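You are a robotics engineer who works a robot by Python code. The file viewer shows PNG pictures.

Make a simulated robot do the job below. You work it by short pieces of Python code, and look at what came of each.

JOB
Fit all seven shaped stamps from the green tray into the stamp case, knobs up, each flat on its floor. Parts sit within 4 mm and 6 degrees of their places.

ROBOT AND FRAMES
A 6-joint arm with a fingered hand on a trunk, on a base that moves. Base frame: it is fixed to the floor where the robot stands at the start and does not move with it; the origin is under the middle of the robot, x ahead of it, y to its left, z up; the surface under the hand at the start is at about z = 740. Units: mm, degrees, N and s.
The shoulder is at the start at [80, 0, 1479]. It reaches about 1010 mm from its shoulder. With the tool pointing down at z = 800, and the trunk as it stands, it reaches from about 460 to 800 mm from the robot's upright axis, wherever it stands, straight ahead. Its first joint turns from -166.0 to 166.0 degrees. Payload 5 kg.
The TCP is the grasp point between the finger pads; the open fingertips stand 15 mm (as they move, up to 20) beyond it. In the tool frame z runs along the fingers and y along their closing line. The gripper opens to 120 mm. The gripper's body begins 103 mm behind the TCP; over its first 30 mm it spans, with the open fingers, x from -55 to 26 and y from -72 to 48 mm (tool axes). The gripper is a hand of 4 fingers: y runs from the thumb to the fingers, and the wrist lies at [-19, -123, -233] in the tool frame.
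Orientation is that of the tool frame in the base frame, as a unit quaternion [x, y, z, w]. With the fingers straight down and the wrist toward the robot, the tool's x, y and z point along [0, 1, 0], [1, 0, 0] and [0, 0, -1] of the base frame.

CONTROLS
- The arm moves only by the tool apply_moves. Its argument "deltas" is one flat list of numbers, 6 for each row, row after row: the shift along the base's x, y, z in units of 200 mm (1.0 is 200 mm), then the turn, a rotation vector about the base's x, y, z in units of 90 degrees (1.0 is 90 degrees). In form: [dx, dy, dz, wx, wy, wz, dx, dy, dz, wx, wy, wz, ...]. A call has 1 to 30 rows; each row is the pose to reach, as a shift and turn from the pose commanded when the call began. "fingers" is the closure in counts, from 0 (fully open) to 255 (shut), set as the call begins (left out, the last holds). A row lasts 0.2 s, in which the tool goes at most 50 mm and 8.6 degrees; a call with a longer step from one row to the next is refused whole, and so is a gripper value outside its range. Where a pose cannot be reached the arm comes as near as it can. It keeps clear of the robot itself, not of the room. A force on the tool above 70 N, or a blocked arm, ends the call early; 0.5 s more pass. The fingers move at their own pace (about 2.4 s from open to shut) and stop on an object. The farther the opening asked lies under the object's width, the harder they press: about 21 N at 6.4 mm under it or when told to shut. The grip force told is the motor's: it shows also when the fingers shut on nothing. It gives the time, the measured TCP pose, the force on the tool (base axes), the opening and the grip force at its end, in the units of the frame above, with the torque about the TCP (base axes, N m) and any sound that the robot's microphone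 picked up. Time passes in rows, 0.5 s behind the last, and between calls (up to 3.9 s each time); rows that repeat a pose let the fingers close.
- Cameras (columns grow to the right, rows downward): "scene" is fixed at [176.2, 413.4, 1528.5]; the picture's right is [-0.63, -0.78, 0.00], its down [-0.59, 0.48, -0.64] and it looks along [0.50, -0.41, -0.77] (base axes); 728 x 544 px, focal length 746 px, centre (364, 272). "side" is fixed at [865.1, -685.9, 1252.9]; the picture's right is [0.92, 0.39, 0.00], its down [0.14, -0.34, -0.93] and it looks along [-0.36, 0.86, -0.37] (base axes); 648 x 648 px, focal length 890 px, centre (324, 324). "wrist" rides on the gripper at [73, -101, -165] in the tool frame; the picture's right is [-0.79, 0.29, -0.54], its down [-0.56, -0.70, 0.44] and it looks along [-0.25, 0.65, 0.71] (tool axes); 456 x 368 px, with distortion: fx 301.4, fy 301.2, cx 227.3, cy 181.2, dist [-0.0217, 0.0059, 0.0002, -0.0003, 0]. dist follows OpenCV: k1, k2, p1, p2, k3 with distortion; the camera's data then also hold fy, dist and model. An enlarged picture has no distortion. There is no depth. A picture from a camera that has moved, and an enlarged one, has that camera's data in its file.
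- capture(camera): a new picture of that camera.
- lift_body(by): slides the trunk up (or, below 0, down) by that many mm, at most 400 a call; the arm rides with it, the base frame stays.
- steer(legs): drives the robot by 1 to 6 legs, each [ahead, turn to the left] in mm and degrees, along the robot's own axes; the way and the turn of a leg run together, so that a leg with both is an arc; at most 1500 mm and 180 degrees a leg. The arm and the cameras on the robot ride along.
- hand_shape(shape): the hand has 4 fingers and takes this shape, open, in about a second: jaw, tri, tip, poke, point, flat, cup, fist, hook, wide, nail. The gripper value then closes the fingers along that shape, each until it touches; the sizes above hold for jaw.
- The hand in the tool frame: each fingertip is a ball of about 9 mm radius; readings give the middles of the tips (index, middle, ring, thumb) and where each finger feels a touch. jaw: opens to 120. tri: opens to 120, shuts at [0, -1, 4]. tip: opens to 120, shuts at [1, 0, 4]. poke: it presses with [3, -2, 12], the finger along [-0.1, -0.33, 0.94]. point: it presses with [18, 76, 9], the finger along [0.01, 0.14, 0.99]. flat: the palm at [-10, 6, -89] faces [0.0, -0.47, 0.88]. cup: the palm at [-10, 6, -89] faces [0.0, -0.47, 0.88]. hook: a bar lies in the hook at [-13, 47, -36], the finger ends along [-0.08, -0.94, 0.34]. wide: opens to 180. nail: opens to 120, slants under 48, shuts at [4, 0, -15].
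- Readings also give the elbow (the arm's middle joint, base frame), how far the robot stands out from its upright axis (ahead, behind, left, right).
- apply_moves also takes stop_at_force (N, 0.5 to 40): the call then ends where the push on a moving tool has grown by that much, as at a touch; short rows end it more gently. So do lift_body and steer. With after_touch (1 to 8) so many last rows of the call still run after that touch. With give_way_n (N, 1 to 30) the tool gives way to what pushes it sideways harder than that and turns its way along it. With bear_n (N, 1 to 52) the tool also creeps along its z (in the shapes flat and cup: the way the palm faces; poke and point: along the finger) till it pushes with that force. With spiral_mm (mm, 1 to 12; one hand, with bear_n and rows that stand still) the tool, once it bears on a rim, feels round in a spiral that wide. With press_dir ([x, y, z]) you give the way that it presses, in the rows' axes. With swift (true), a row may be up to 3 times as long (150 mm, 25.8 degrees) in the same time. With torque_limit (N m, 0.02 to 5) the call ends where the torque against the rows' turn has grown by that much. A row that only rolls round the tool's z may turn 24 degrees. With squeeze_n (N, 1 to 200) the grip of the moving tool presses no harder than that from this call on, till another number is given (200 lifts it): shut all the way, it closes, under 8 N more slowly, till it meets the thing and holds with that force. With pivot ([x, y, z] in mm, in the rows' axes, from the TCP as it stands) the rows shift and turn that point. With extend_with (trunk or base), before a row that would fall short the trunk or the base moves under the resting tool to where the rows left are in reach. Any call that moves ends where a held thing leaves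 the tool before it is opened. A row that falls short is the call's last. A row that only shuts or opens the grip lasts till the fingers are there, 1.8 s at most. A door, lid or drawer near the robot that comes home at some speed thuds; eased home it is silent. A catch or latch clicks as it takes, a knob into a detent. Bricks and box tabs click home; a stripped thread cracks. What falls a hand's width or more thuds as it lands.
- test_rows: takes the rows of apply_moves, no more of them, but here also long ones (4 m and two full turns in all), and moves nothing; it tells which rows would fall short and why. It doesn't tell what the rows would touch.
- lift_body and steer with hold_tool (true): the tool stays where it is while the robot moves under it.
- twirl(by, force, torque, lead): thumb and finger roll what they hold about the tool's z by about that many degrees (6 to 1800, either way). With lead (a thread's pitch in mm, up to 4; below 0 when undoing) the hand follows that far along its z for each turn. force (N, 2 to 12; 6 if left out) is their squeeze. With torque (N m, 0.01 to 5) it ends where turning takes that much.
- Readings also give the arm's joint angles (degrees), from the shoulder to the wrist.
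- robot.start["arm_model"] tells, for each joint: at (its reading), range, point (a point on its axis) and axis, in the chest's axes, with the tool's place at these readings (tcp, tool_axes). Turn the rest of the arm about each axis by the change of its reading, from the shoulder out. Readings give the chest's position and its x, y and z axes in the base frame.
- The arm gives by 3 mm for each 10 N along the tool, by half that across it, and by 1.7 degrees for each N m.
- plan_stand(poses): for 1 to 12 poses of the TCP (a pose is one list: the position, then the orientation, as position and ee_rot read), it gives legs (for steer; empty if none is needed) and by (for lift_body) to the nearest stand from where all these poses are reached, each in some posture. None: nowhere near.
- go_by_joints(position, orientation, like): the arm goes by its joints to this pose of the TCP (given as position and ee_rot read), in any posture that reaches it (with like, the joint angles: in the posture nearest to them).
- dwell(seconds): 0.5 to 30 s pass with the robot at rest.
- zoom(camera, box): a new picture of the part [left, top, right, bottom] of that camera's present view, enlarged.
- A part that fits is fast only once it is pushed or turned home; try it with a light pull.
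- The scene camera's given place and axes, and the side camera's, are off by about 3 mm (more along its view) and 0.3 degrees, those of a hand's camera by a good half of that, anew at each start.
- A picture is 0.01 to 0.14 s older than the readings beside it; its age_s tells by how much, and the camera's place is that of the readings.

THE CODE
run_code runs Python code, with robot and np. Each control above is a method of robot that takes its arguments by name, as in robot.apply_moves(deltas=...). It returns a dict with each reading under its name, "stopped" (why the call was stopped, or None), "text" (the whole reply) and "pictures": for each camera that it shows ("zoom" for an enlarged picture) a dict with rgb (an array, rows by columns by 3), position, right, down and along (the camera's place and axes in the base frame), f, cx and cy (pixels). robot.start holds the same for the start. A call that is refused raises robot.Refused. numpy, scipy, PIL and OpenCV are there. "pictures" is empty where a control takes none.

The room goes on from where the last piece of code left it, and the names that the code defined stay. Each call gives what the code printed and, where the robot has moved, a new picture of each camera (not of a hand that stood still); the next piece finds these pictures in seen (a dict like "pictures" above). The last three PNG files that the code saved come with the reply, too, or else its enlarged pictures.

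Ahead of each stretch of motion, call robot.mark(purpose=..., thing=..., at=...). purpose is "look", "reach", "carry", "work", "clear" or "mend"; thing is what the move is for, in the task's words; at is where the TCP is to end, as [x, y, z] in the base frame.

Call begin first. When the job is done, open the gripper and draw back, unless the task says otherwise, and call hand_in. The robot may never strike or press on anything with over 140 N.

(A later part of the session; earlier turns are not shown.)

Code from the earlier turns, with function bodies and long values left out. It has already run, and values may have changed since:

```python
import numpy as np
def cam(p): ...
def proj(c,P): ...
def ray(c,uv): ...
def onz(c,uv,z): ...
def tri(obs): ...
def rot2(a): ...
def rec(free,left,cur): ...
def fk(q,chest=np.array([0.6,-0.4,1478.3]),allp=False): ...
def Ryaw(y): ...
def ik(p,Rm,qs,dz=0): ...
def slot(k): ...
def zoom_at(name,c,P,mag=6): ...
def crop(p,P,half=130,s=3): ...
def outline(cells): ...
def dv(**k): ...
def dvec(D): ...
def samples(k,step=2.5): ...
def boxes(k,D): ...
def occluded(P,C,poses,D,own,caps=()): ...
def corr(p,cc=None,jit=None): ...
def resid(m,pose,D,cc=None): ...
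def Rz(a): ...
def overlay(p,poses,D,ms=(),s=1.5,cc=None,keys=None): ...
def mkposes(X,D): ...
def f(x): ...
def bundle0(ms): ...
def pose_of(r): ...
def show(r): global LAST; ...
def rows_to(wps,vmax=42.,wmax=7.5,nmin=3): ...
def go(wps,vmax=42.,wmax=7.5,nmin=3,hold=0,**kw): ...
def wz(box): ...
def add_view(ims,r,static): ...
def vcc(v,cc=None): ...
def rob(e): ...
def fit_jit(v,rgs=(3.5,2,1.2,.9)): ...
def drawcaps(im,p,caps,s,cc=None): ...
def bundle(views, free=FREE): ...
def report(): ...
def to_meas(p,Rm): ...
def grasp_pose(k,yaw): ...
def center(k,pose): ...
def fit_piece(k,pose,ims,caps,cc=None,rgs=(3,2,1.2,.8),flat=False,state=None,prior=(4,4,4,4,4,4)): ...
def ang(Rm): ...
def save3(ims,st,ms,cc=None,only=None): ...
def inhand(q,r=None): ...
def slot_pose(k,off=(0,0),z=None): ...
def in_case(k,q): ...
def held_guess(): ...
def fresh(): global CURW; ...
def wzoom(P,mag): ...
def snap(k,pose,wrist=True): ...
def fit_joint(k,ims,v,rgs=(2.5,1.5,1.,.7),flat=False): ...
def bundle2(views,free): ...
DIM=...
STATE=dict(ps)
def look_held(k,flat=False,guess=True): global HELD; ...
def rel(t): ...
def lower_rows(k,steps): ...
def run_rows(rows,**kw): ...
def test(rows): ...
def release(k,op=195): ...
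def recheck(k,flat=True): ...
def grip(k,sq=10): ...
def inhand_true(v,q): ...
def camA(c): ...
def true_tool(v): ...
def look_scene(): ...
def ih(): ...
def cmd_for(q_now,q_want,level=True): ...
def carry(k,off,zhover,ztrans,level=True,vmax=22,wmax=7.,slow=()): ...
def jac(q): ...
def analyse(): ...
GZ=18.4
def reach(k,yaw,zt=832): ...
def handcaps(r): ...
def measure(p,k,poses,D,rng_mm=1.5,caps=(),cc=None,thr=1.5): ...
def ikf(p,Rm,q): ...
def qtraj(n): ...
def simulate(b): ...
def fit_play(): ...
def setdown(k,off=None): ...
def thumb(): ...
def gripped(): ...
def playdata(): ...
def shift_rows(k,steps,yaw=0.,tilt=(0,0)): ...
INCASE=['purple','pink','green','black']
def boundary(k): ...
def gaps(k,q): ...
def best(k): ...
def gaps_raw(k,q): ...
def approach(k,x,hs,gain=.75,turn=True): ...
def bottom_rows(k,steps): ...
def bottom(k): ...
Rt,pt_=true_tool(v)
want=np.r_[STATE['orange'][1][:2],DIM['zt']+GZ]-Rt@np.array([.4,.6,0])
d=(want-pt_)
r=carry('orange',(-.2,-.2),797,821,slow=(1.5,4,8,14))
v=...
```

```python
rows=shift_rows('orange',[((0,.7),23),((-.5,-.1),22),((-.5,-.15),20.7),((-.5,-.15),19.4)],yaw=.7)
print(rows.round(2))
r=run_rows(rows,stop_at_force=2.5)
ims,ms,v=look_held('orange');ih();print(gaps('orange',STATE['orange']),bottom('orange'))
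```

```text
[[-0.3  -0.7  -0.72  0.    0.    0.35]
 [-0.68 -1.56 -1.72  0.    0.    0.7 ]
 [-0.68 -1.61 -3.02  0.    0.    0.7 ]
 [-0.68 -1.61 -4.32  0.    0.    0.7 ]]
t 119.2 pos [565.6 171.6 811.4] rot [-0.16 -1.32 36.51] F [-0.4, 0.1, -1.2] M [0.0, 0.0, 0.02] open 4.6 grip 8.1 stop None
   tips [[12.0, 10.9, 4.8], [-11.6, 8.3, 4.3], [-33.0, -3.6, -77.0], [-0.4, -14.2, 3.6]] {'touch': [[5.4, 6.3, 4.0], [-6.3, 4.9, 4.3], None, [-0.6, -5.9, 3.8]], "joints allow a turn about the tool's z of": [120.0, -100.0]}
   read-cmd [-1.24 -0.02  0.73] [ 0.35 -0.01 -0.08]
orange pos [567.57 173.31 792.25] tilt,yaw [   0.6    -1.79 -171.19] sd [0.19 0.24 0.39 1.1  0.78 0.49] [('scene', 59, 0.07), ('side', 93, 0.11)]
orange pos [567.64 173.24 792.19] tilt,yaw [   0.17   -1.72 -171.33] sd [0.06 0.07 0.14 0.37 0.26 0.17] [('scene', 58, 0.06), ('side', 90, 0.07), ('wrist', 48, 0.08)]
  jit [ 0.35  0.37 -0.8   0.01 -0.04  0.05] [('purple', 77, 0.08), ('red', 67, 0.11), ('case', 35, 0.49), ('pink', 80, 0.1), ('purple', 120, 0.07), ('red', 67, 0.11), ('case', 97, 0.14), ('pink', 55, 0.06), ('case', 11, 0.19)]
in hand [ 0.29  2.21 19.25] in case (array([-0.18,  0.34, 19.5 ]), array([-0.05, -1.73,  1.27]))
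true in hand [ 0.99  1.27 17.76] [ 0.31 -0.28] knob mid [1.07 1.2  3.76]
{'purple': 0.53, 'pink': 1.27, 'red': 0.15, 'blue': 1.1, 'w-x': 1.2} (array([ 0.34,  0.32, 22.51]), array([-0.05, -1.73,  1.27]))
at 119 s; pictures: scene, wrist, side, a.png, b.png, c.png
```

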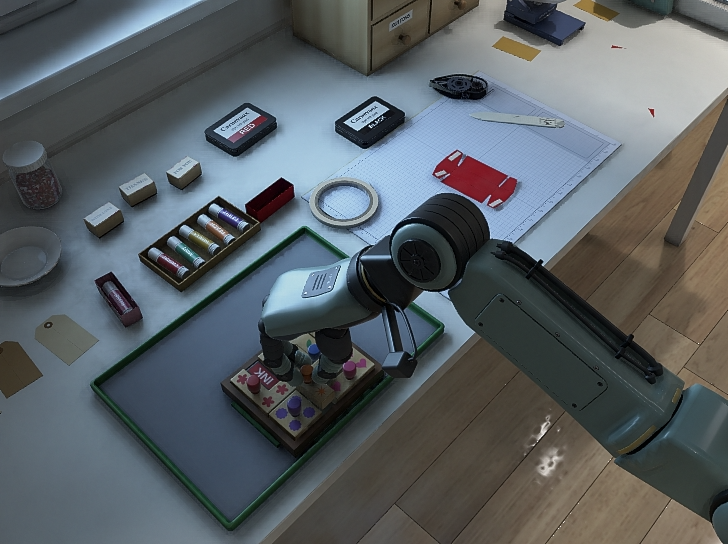

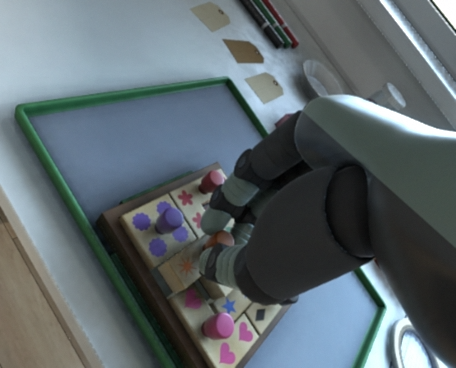

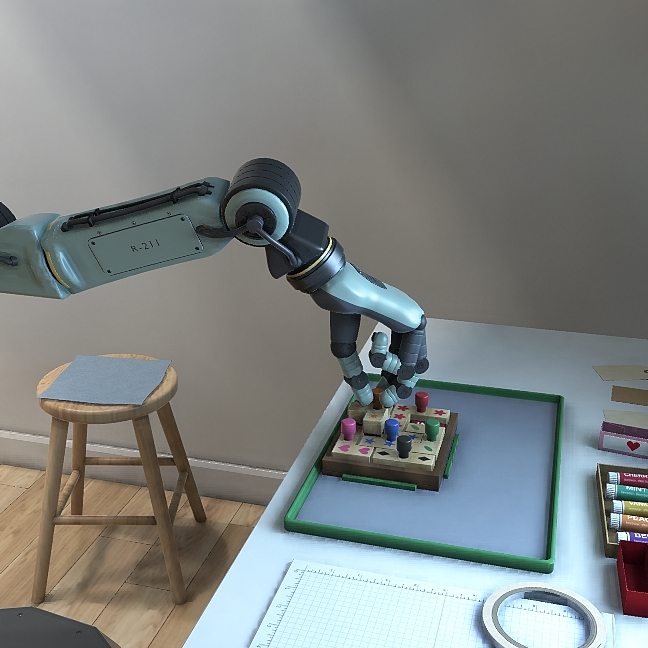

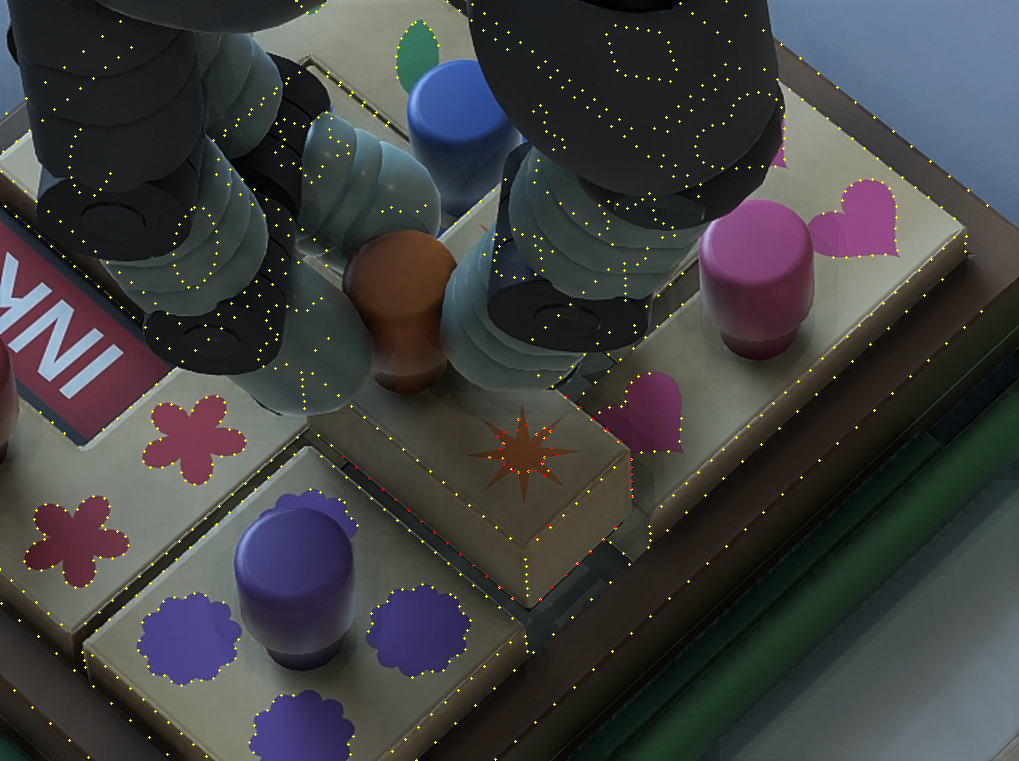

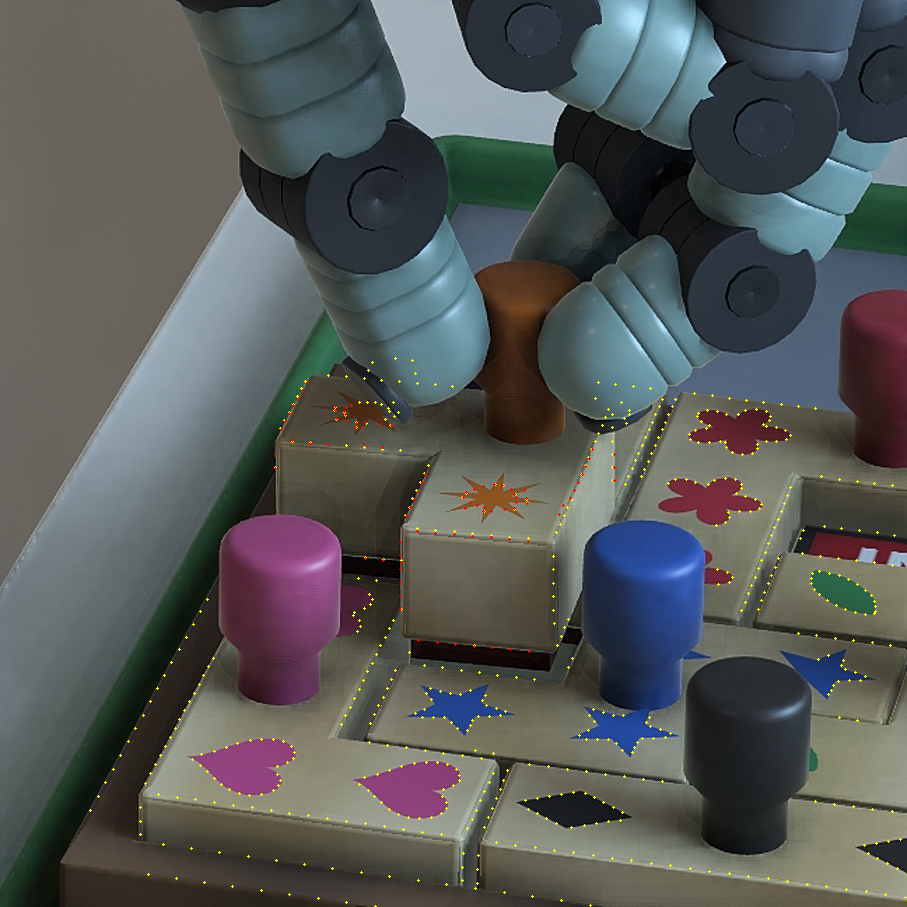

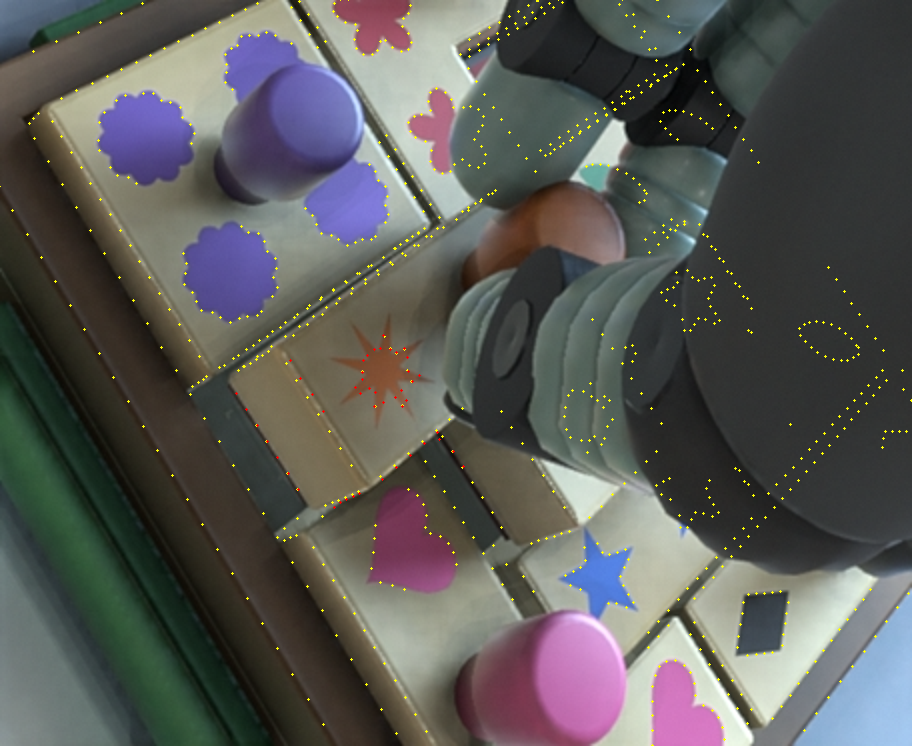

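```python
o,_=in_case('orange',STATE['orange']);o=o[:2]
rows=shift_rows('orange',[(o+[-.6,-.3],18.9),(o+[-.75,-.4],18.2),(o+[-.75,-.4],17.4)])
r=run_rows(rows,stop_at_force=2.5)
ims,ms,v=look_held('orange');ih();print(gaps('orange',STATE['orange']),bottom('orange'))
```

```text
t 120.0 pos [566.2 170.8 809.1] rot [-0.25 -1.57 36.51] F [-0.3, -0.8, 0.1] M [0.01, 0.03, 0.04] open 4.6 grip 8.0 stop None
   tips [[12.0, 10.9, 4.8], [-11.6, 8.3, 4.3], [-33.0, -3.6, -77.0], [-0.4, -14.2, 3.6]] {'touch': [[6.2, 7.4, 4.7], [-6.1, 5.1, 5.0], None, [0.2, -6.3, 3.8]], "joints allow a turn about the tool's z of": [120.0, -100.0]}
   read-cmd [ 0.05 -0.32  0.53] [ 0.35 -0.27 -0.08]
orange pos [566.82 172.1  790.48] tilt,yaw [   0.33   -1.74 -171.25] sd [0.18 0.23 0.38 1.05 0.8  0.48] [('scene', 59, 0.09), ('side', 92, 0.14)]
orange pos [566.81 172.09 790.47] tilt,yaw [   0.05   -1.73 -171.25] sd [0.06 0.07 0.13 0.35 0.26 0.16] [('scene', 58, 0.05), ('side', 87, 0.09), ('wrist', 52, 0.08)]
  jit [-0.18  0.63 -0.53 -0.06 -0.07  0.07] [('purple', 83, 0.08), ('red', 66, 0.1), ('case', 37, 0.49), ('pink', 80, 0.11), ('purple', 120, 0.07), ('red', 66, 0.14), ('case', 98, 0.15), ('pink', 57, 0.07), ('case', 11, 0.15)]
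in hand [ 0.9   0.81 18.64] in case (array([-1.14, -0.69, 17.78]), array([-0.17, -1.72,  1.35]))
true in hand [ 0.98  1.29 17.83] [ 0.43 -0.17] knob mid [1.08 1.25 3.83]
{'purple': 1.55, 'pink': 0.16, 'red': 1.13, 'blue': 0.41, 'w-x': 0.22} (array([-0.63, -0.75, 20.78]), array([-0.17, -1.72,  1.35]))
at 120 s; pictures: scene, wrist, side, a.png, b.png, c.png
```

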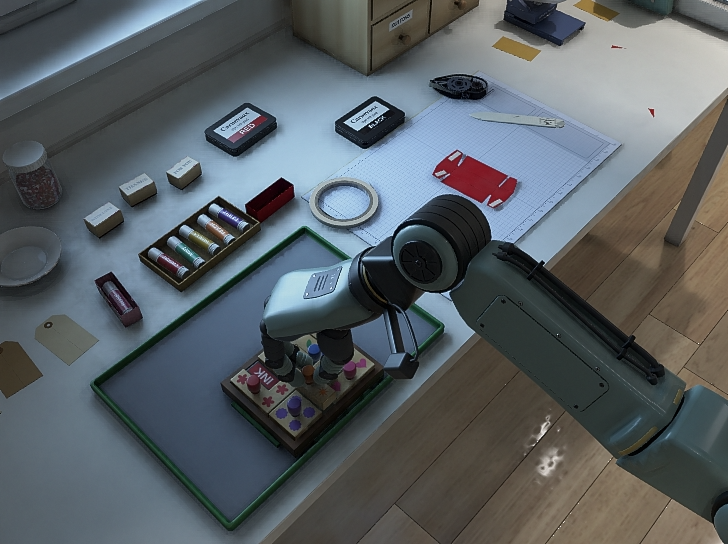

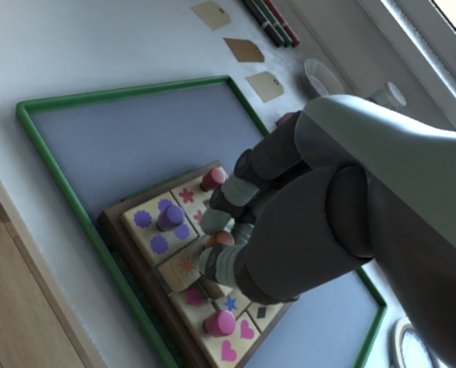

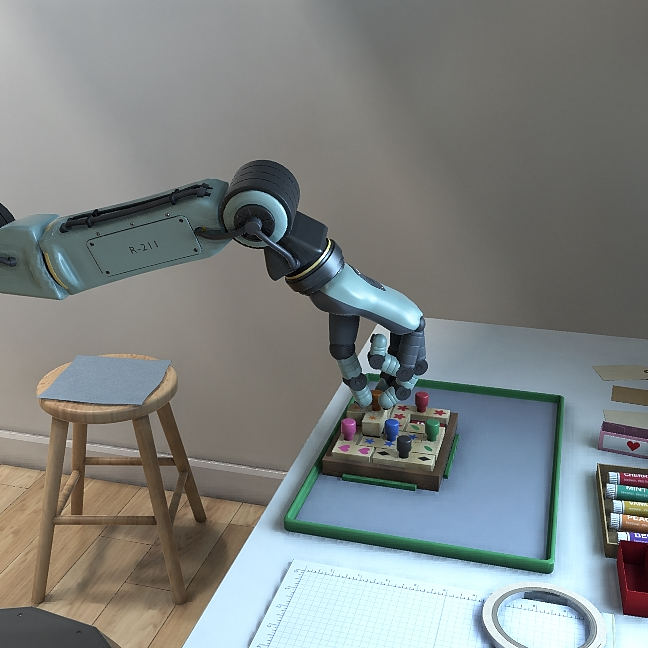

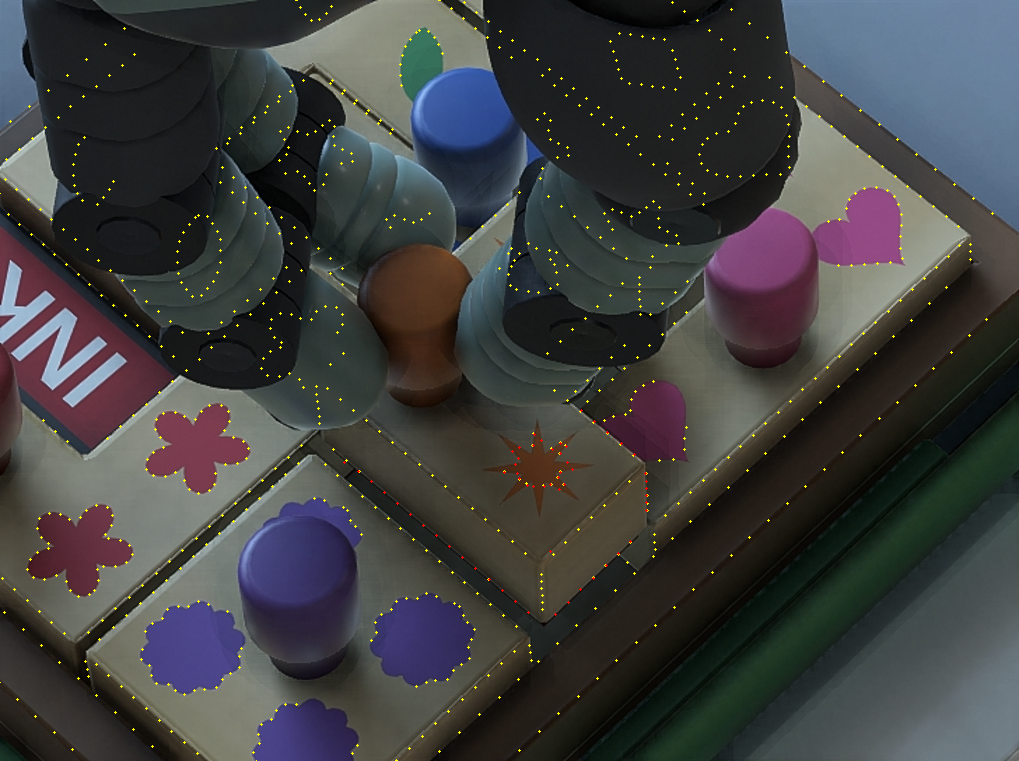

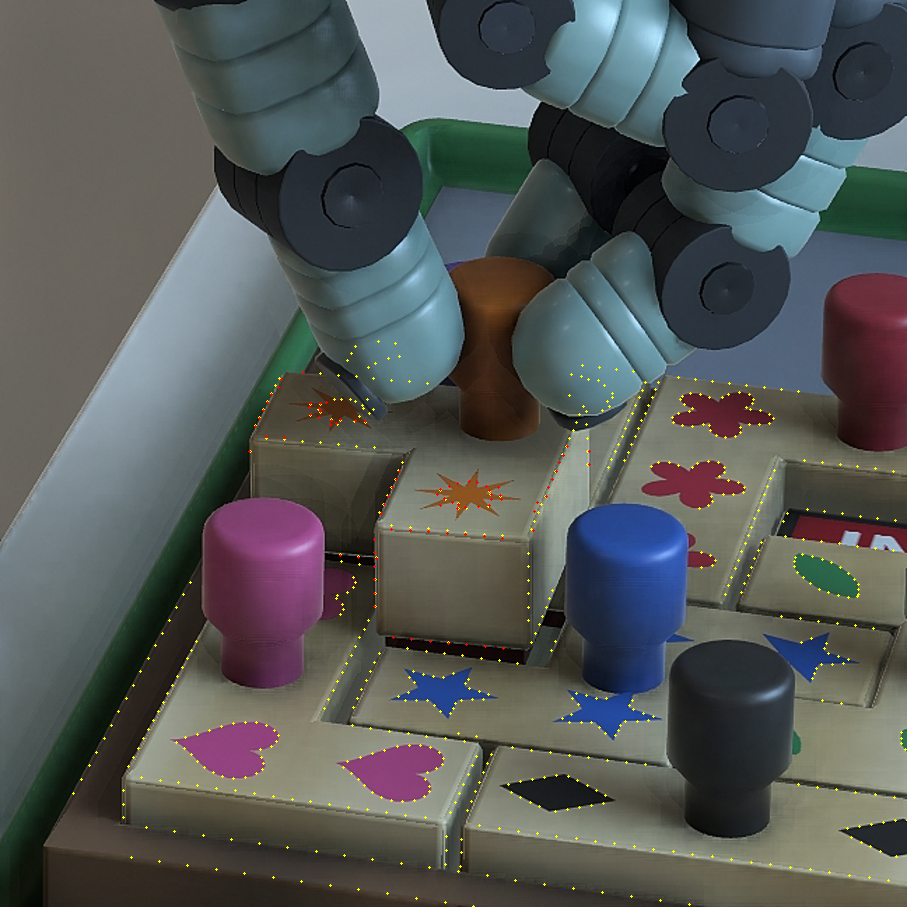

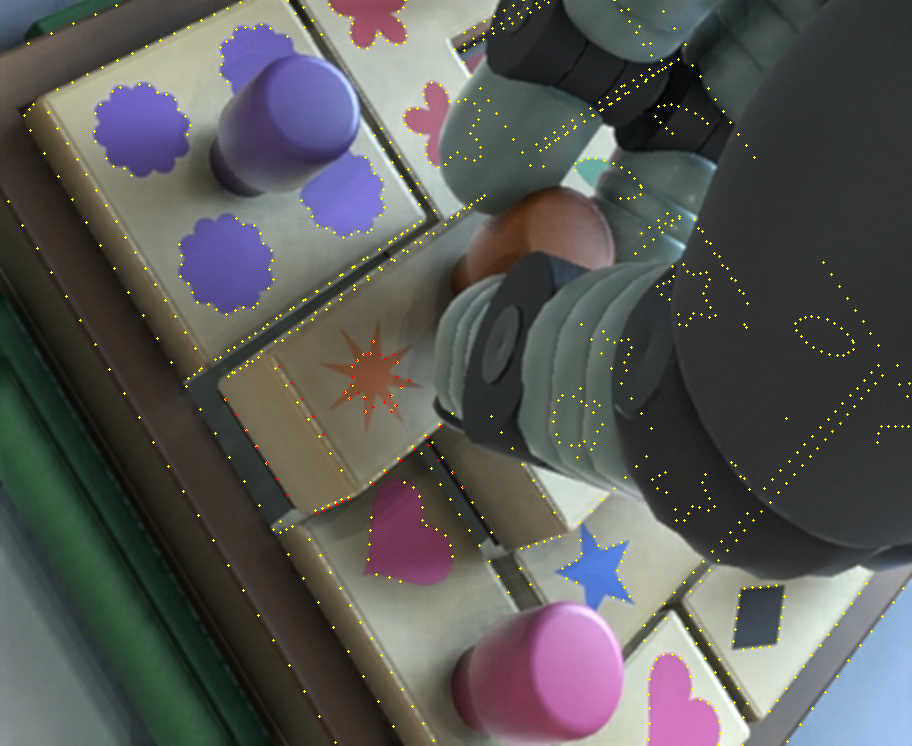

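```python
o,_=in_case('orange',STATE['orange']);o=o[:2]
rows=shift_rows('orange',[(o+[.2,.5],17.5),(o+[.25,.55],16.7),(o+[.25,.55],15.6),(o+[.3,.55],14.3)])
r=run_rows(rows,stop_at_force=2.5)
ims,ms,v=look_held('orange');ih();print(gaps('orange',STATE['orange']),bottom('orange'))
```

```text
t 121.1 pos [567.4 172.5 804.8] rot [-0.16 -1.32 36.51] F [0.6, 0.3, 0.2] M [-0.01, 0.01, 0.0] open 4.6 grip 8.3 stop None
   tips [[12.0, 10.9, 4.8], [-11.6, 8.3, 4.3], [-33.0, -3.6, -77.0], [-0.4, -14.2, 3.6]] {'touch': [[5.6, 7.1, 4.9], [-6.3, 4.9, 4.7], None, [-0.1, -6.2, 4.1]], "joints allow a turn about the tool's z of": [120.0, -100.0]}
   read-cmd [ 1.02  0.79 -0.29] [ 0.35 -0.01 -0.08]
orange pos [567.45 173.02 786.52] tilt,yaw [   0.17   -1.68 -171.2 ] sd [0.19 0.24 0.43 1.26 0.88 0.5 ] [('scene', 44, 0.08), ('side', 80, 0.11)]
orange pos [567.45 173.01 786.6 ] tilt,yaw [   0.22   -1.78 -171.22] sd [0.07 0.09 0.14 0.46 0.28 0.19] [('scene', 43, 0.09), ('side', 76, 0.08), ('wrist', 42, 0.06)]
  jit [-0.64  0.7   0.27 -0.03 -0.04  0.12] [('purple', 84, 0.07), ('red', 56, 0.1), ('case', 37, 0.5), ('pink', 79, 0.1), ('purple', 117, 0.08), ('red', 56, 0.12), ('case', 96, 0.16), ('pink', 58, 0.08), ('case', 11, 0.18)]
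in hand [ 0.56 -0.03 18.2 ] in case (array([-0.39,  0.14, 13.9 ]), array([-0.02, -1.8 ,  1.39]))
true in hand [ 0.99  1.28 17.78] [ 0.34 -0.4 ] knob mid [1.07 1.18 3.78]
{'purple': 0.67, 'pink': 1.04, 'red': 0.33, 'blue': 1.25, 'w-x': 0.98} (array([ 0.14,  0.14, 16.91]), array([-0.02, -1.8 ,  1.39]))
at 121 s; pictures: scene, wrist, side, a.png, b.png, c.png
```

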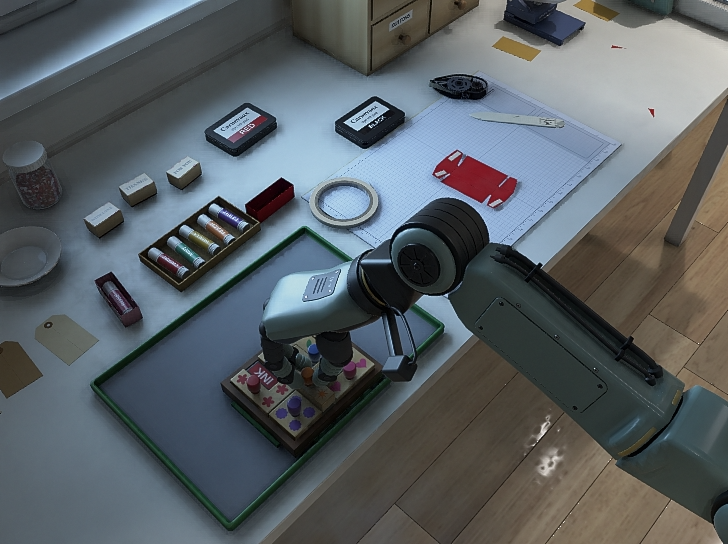

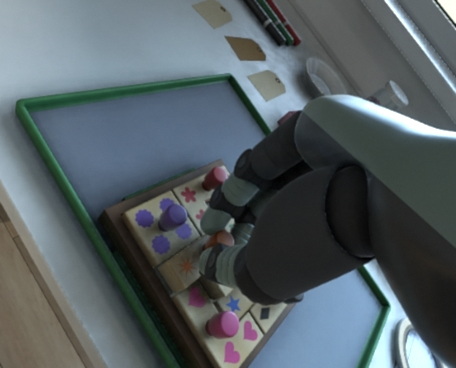

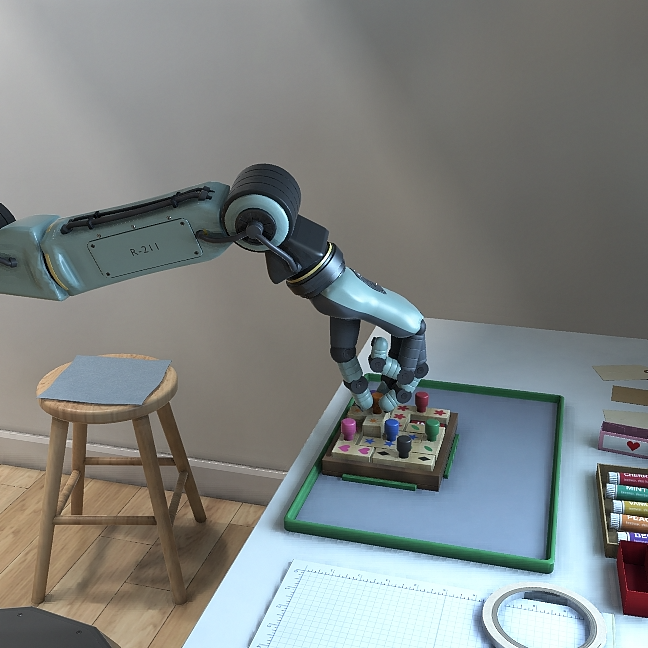

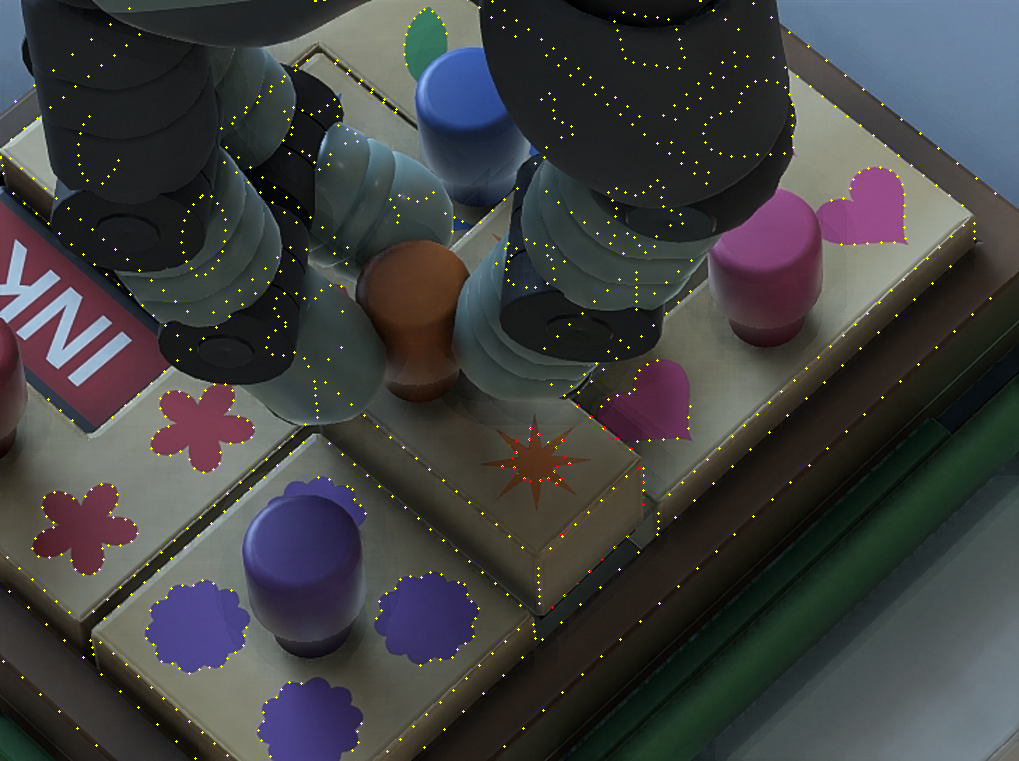

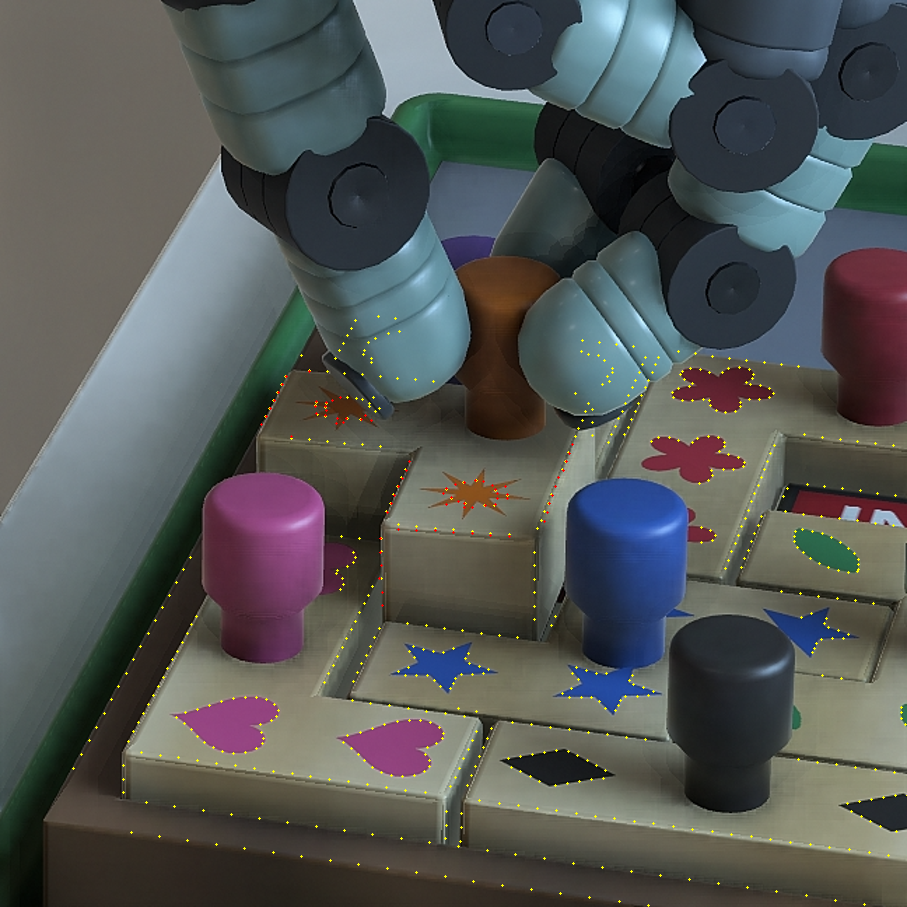

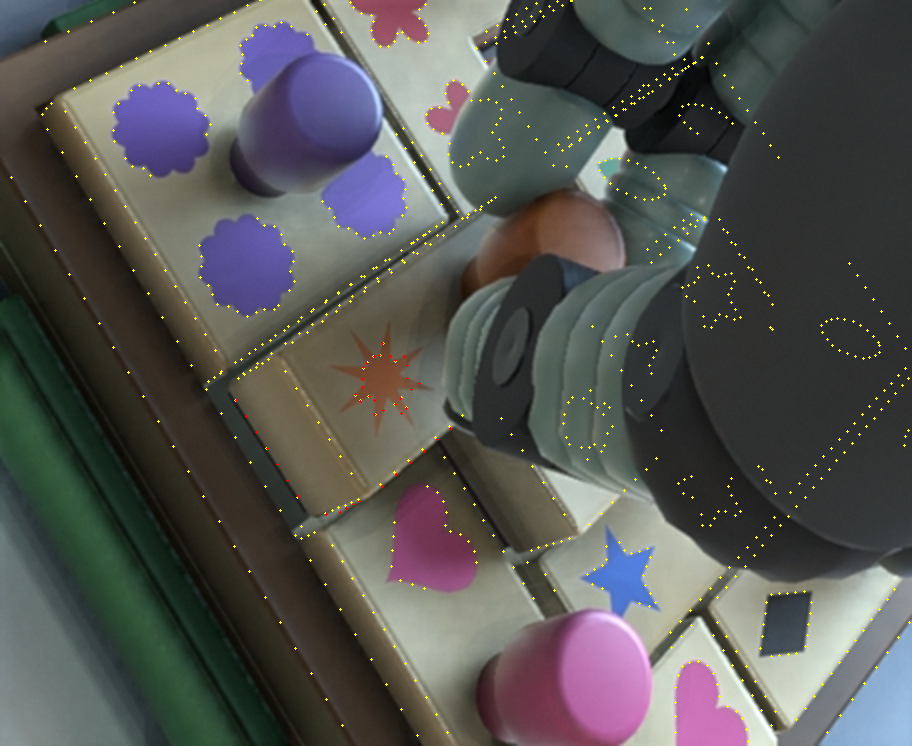

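```python
o,_=in_case('orange',STATE['orange']);o=o[:2]
a=shift_rows('orange',[(o+[.1,0],12.3),(o+[.15,0],10.3),(o+[.15,0],8.2)])
b=shift_rows('orange',[(o+[.25,-.1],6),(o+[.35,-.1],3.8),(o+[.35,-.1],1.8),(o+[.35,-.1],.5),(o+[.35,-.1],-.3)],tilt=(0,1.4),yaw=-.6)
r=run_rows(np.r_[a,b],stop_at_force=3)
ims,ms,v=look_held('orange');ih();print(gaps('orange',STATE['orange']))
```

```text
t 123.0 pos [568.3 171.5 791.7] rot [ 0.   -0.16 36.  ] F [0.4, -0.1, 0.8] M [-0.03, 0.03, -0.01] open 4.6 grip 8.3 stop None
   tips [[11.4, 12.0, 5.0], [-11.6, 8.3, 4.3], [-33.0, -3.6, -77.0], [-0.4, -14.2, 3.6]] {'touch': [[6.4, 7.7, 5.3], [-5.8, 4.7, 5.4], None, [0.6, -6.3, 3.8]], "joints allow a turn about the tool's z of": [130.0, -120.0]}
   read-cmd [ 1.15 -0.22  0.79] [ 0.33 -0.27  0.  ]
orange pos [567.77 172.74 773.38] tilt,yaw [   0.89   -0.92 -171.49] sd [0.32 0.39 0.7  2.14 1.6  0.84] [('scene', 52, 0.11), ('side', 40, 0.12)]
orange pos [567.75 172.78 773.4 ] tilt,yaw [   0.92   -0.97 -171.54] sd [0.11 0.14 0.27 0.81 0.59 0.34] [('scene', 51, 0.12), ('side', 43, 0.06), ('wrist', 35, 0.07)]
  jit [ 0.61  0.9   0.5  -0.01 -0.06  0.  ] [('purple', 83, 0.07), ('red', 54, 0.09), ('case', 39, 0.47), ('pink', 61, 0.1), ('purple', 103, 0.08), ('red', 54, 0.11), ('case', 88, 0.16), ('pink', 45, 0.08), ('case', 14, 0.14)]
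in hand [ 1.37  0.25 18.3 ] in case (array([-0.13, -0.13,  0.7 ]), array([ 0.79, -1.08,  1.06]))
true in hand [ 1.18  1.24 17.18] [-0.13 -1.19] knob mid [1.15 0.95 3.19]
{'purple': 0.73, 'pink': 1.25, 'red': 0.33, 'blue': 1.33, 'w-x': 1.08}
at 123 s; pictures: scene, wrist, side, a.png, b.png, c.png
```

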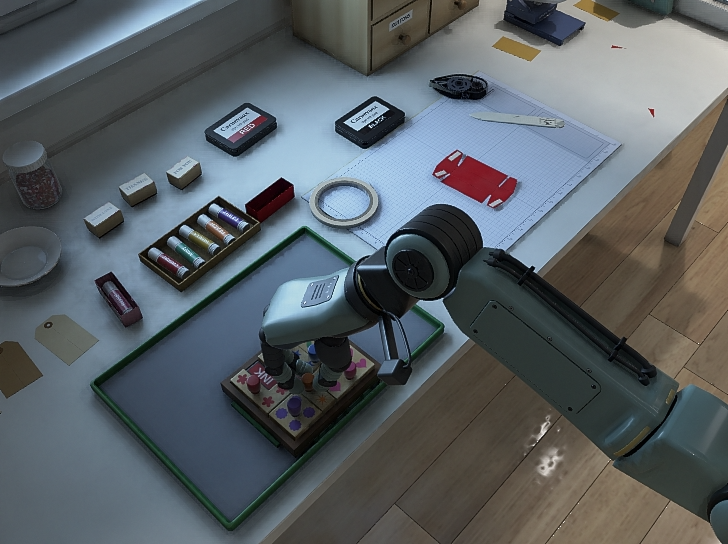

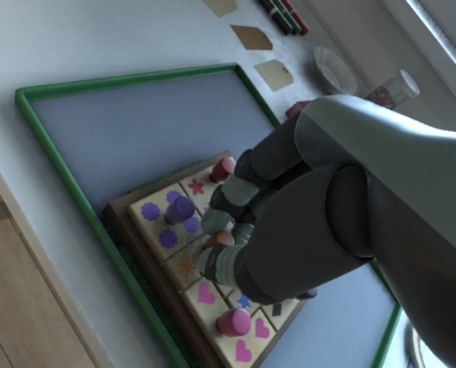

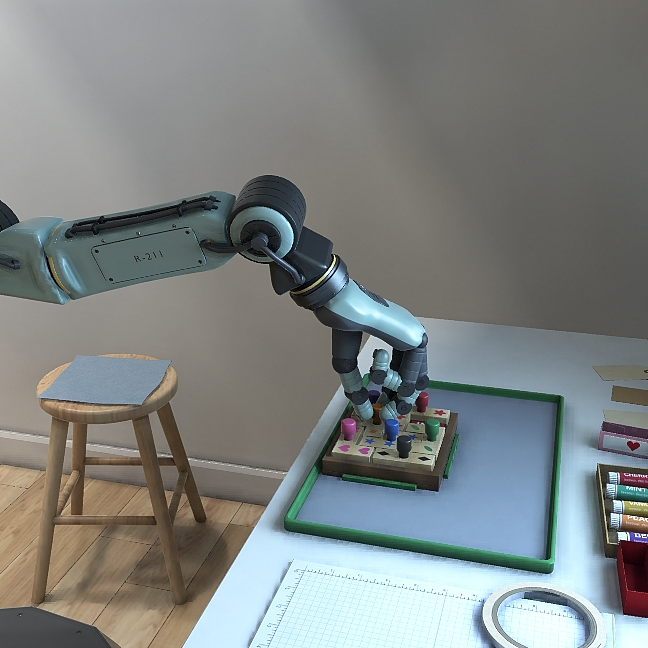

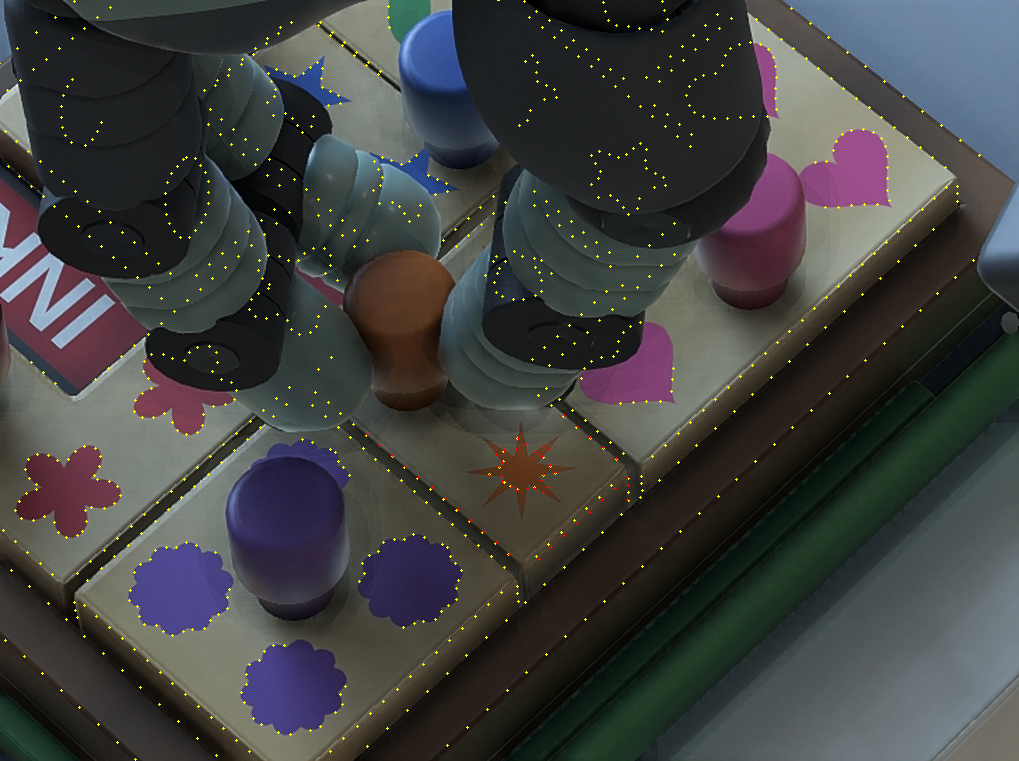

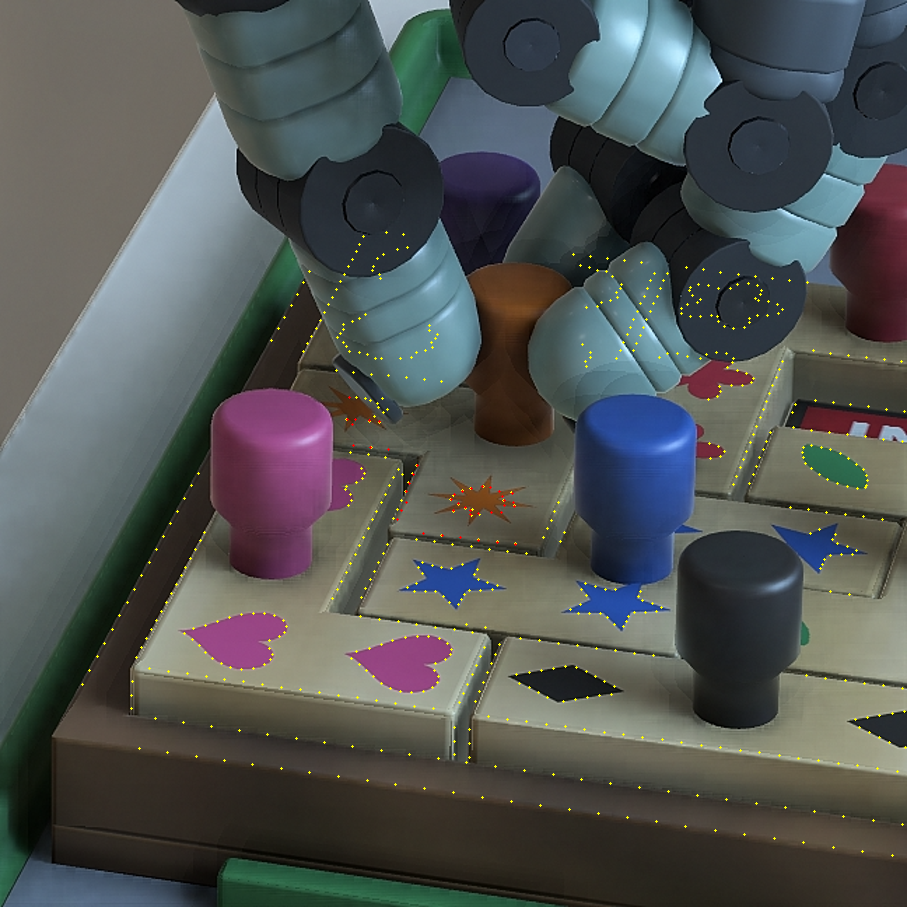

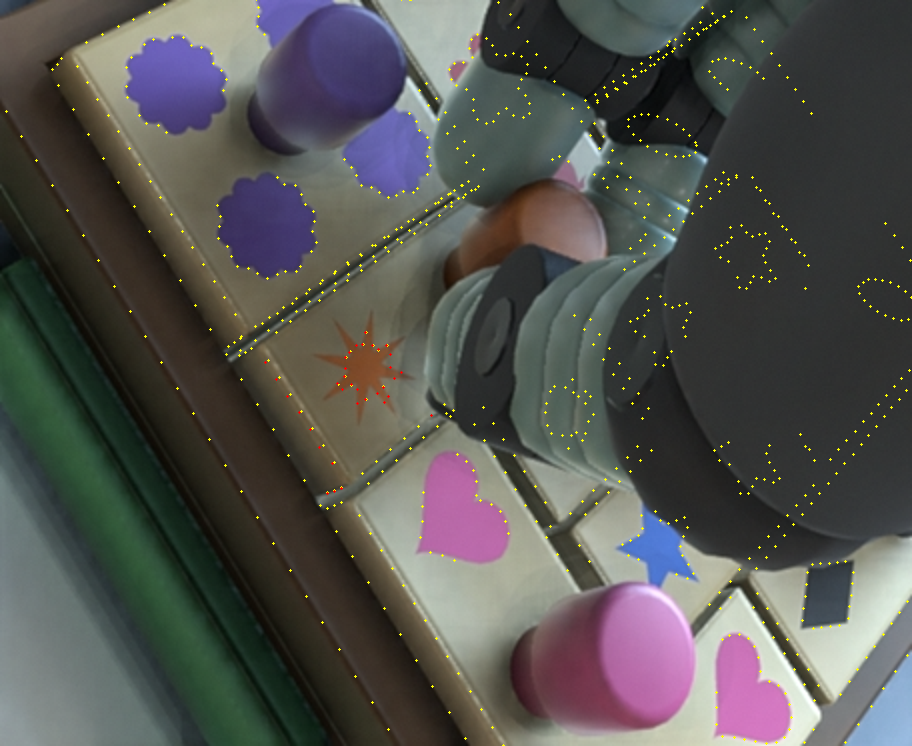

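```python
r=release('orange',211); INCASE.append('orange')
print(r['text'])
robot.mark(purpose='clear',thing='stamp case',at=[560,-60,930])
r=go([(np.r_[565,100,870],Ryaw(36)),(np.r_[560,-60,930],Ryaw(20))], fingers=0) if not r['stopped'] else r
print(r['text'])
```

```text
t 125.7 pos [566.6 171.1 823.5] rot [ 0.   -0.16 36.  ] F [0.2, -0.7, 0.3] M [0.01, -0.01, -0.04] open 19.8 grip 0.1 stop None
   tips [[11.8, 19.3, 4.8], [-11.0, 19.1, 5.3], [-32.6, -7.9, -65.8], [-0.4, -20.0, 4.2]] {"joints allow a turn about the tool's z of": [110.0, -90.0]}
   read-cmd [-0.55 -0.62  0.59] [ 0.33 -0.27  0.  ]
clock: 125.7
position: [566.6, 171.1, 823.5]
ee_rot: [0.454, 0.891, 0.001, 0.001]
wrist_force: [0.2, -0.7, 0.3]
moment: [0.01, -0.01, -0.04]
opening: 19.8
finger_force: 0.1
shape: tri
fingertips: [[11.8, 19.3, 4.8], [-11.0, 19.1, 5.3], [-32.6, -7.9, -65.8], [-0.4, -20.0, 4.2]]
joint angles: [-11.7, 5.0, 0.0, 104.7, 14.9, -75.5, -23.6]
elbow: [153.3, 16.3, 978.7]
joints allow a turn about the tool's z of: [110.0, -90.0]
trunk travel left (down, up): [-659.0, 181.0]
robot x, y, heading: [5.4, 1.0, -0.1]
stands out: [635.0, 296.0, 338.0, 338.0]
chest position: [-0.1, 0.9, 1380.7]
chest axes: [[1.0, 0.0, 0.0], [0.0, 1.0, 0.0], [0.0, 0.0, 1.0]]
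t 127.9 pos [561.8 -61.7 927.4] rot [ 0.33 -0.49 20.11] F [-0.2, -0.1, 0.9] M [0.0, -0.02, -0.01] open 114.5 grip 0.0 stop None
   tips [[10.7, 68.6, 3.6], [-11.0, 68.8, 4.8], [-32.6, -7.9, -65.8], [-0.2, -70.0, 2.2]] {"joints allow a turn about the tool's z of": [90.0, -40.0]}
   read-cmd [ 1.8 -1.7 -2.6] [ 0.4  -0.42  0.11]
clock: 127.9
position: [561.8, -61.7, 927.4]
ee_rot: [0.573, 0.82, 0.005, 0.001]
wrist_force: [-0.2, -0.1, 0.9]
moment: [0.0, -0.02, -0.01]
opening: 114.5
finger_force: 0.0
shape: tri
fingertips: [[10.7, 68.6, 3.6], [-11.0, 68.8, 4.8], [-32.6, -7.9, -65.8], [-0.2, -70.0, 2.2]]
joint angles: [18.7, 8.5, 0.0, 119.2, 22.8, -96.4, -29.6]
elbow: [174.6, -31.2, 983.5]
joints allow a turn about the tool's z of: [90.0, -40.0]
trunk travel left (down, up): [-659.0, 181.0]
robot x, y, heading: [5.4, 1.0, -0.1]
stands out: [655.0, 296.0, 338.0, 338.0]
chest position: [-0.2, 0.8, 1380.7]
chest axes: [[1.0, 0.0, 0.0], [0.0, 1.0, 0.0001], [0.0, -0.0001, 1.0]]
at 128 s; pictures: scene, wrist, side
```

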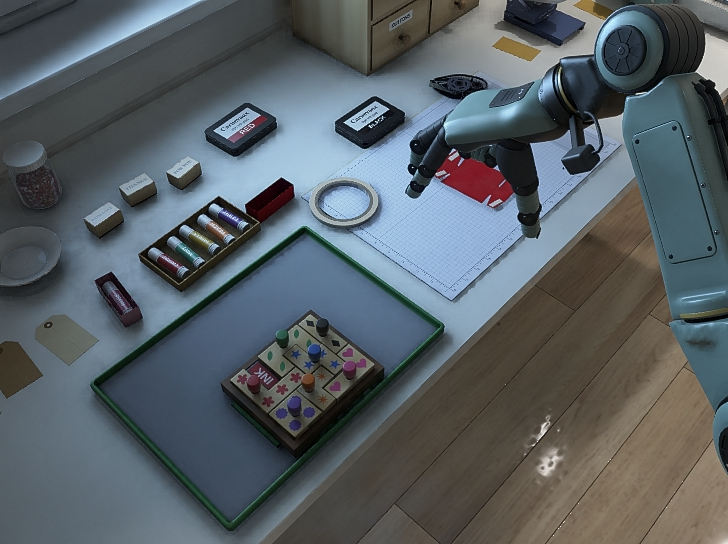

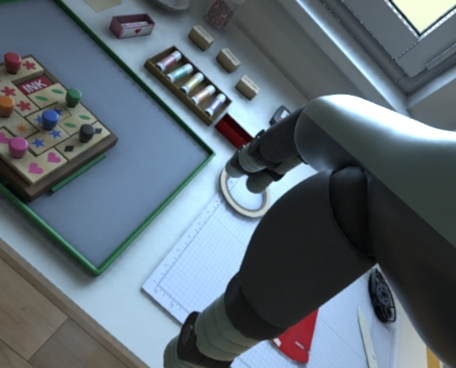

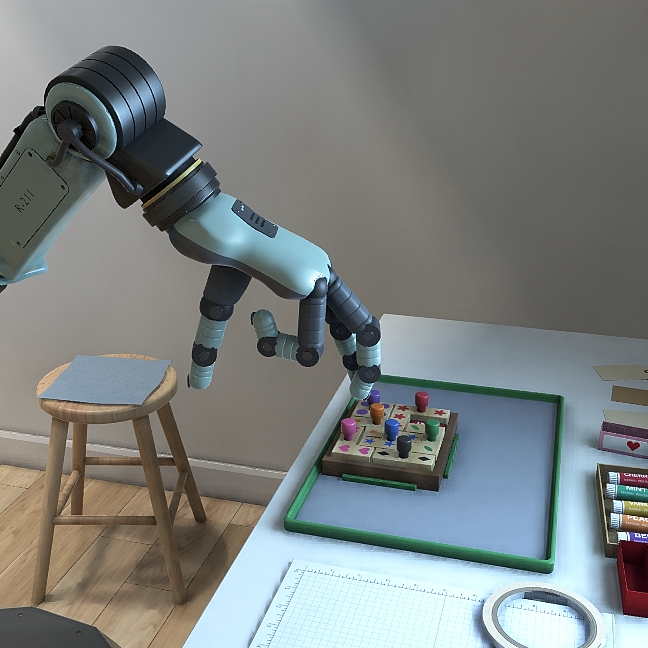

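```python
for k in INCASE:
    print(k); recheck(k,False)
from PIL import Image
a=robot.zoom(camera='scene',box=[205,295,405,465])['pictures']['zoom']['rgb']
b=robot.zoom(camera='side',box=[310,375,470,505])['pictures']['zoom']['rgb']
Image.fromarray(a).save('fin_scene.png');Image.fromarray(b).save('fin_side.png')
```

```text
purple
purple pos [551.79 204.13 772.76] tilt,yaw [-0.31 -0.09  7.86] sd [0.04 0.04 0.05 0.21 0.24 0.14] [('scene', 143, 0.04), ('side', 70, 0.05)]
   in case (array([-0.91,  0.02,  0.06]), array([-0.32, -0.05,  0.46]))
pink
pink pos [550.92 125.55 772.81] tilt,yaw [ -0.17   0.15 -82.57] sd [0.04 0.05 0.07 0.17 0.19 0.1 ] [('scene', 133, 0.06), ('side', 129, 0.08)]
   in case (array([-0.89, -0.8 ,  0.11]), array([-0.15,  0.17,  0.04]))
green
green pos [636.59 160.06 772.8 ] tilt,yaw [-0.06 -0.05 97.43] sd [0.05 0.05 0.07 0.17 0.24 0.1 ] [('scene', 137, 0.08), ('side', 60, 0.04)]
   in case (array([0.51, 0.4 , 0.11]), array([-0.06, -0.04,  0.04]))
black
black pos [619.68 112.65 772.83] tilt,yaw [0.07 0.03 8.17] sd [0.06 0.04 0.04 0.39 0.12 0.11] [('scene', 92, 0.05), ('side', 91, 0.03)]
   in case (array([-0.36, -0.44,  0.14]), array([0.07, 0.02, 0.78]))
red
red pos [605.29 222.38 772.84] tilt,yaw [  0.01   0.   -82.22] sd [0.03 0.04 0.04 0.13 0.1  0.07] [('scene', 203, 0.04), ('side', 134, 0.02)]
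   in case (array([-0.51,  0.23,  0.15]), array([0.01, 0.  , 0.39]))
blue
blue pos [595.3  142.78 772.82] tilt,yaw [-0.17 -0.2   7.59] sd [0.04 0.04 0.05 0.27 0.19 0.11] [('scene', 141, 0.06), ('side', 82, 0.05)]
   in case (array([ 1.34, -0.43,  0.12]), array([-0.2 , -0.18,  0.19]))
orange
orange pos [567.15 173.12 772.9 ] tilt,yaw [   0.16   -0.27 -169.44] sd [0.07 0.05 0.16 0.46 0.41 0.16] [('scene', 101, 0.06), ('side', 51, 0.07)]
   in case (array([-0.67,  0.29,  0.2 ]), array([ 0.12, -0.29,  3.17]))
at 128 s; pictures: fin_scene.png, fin_side.png
```

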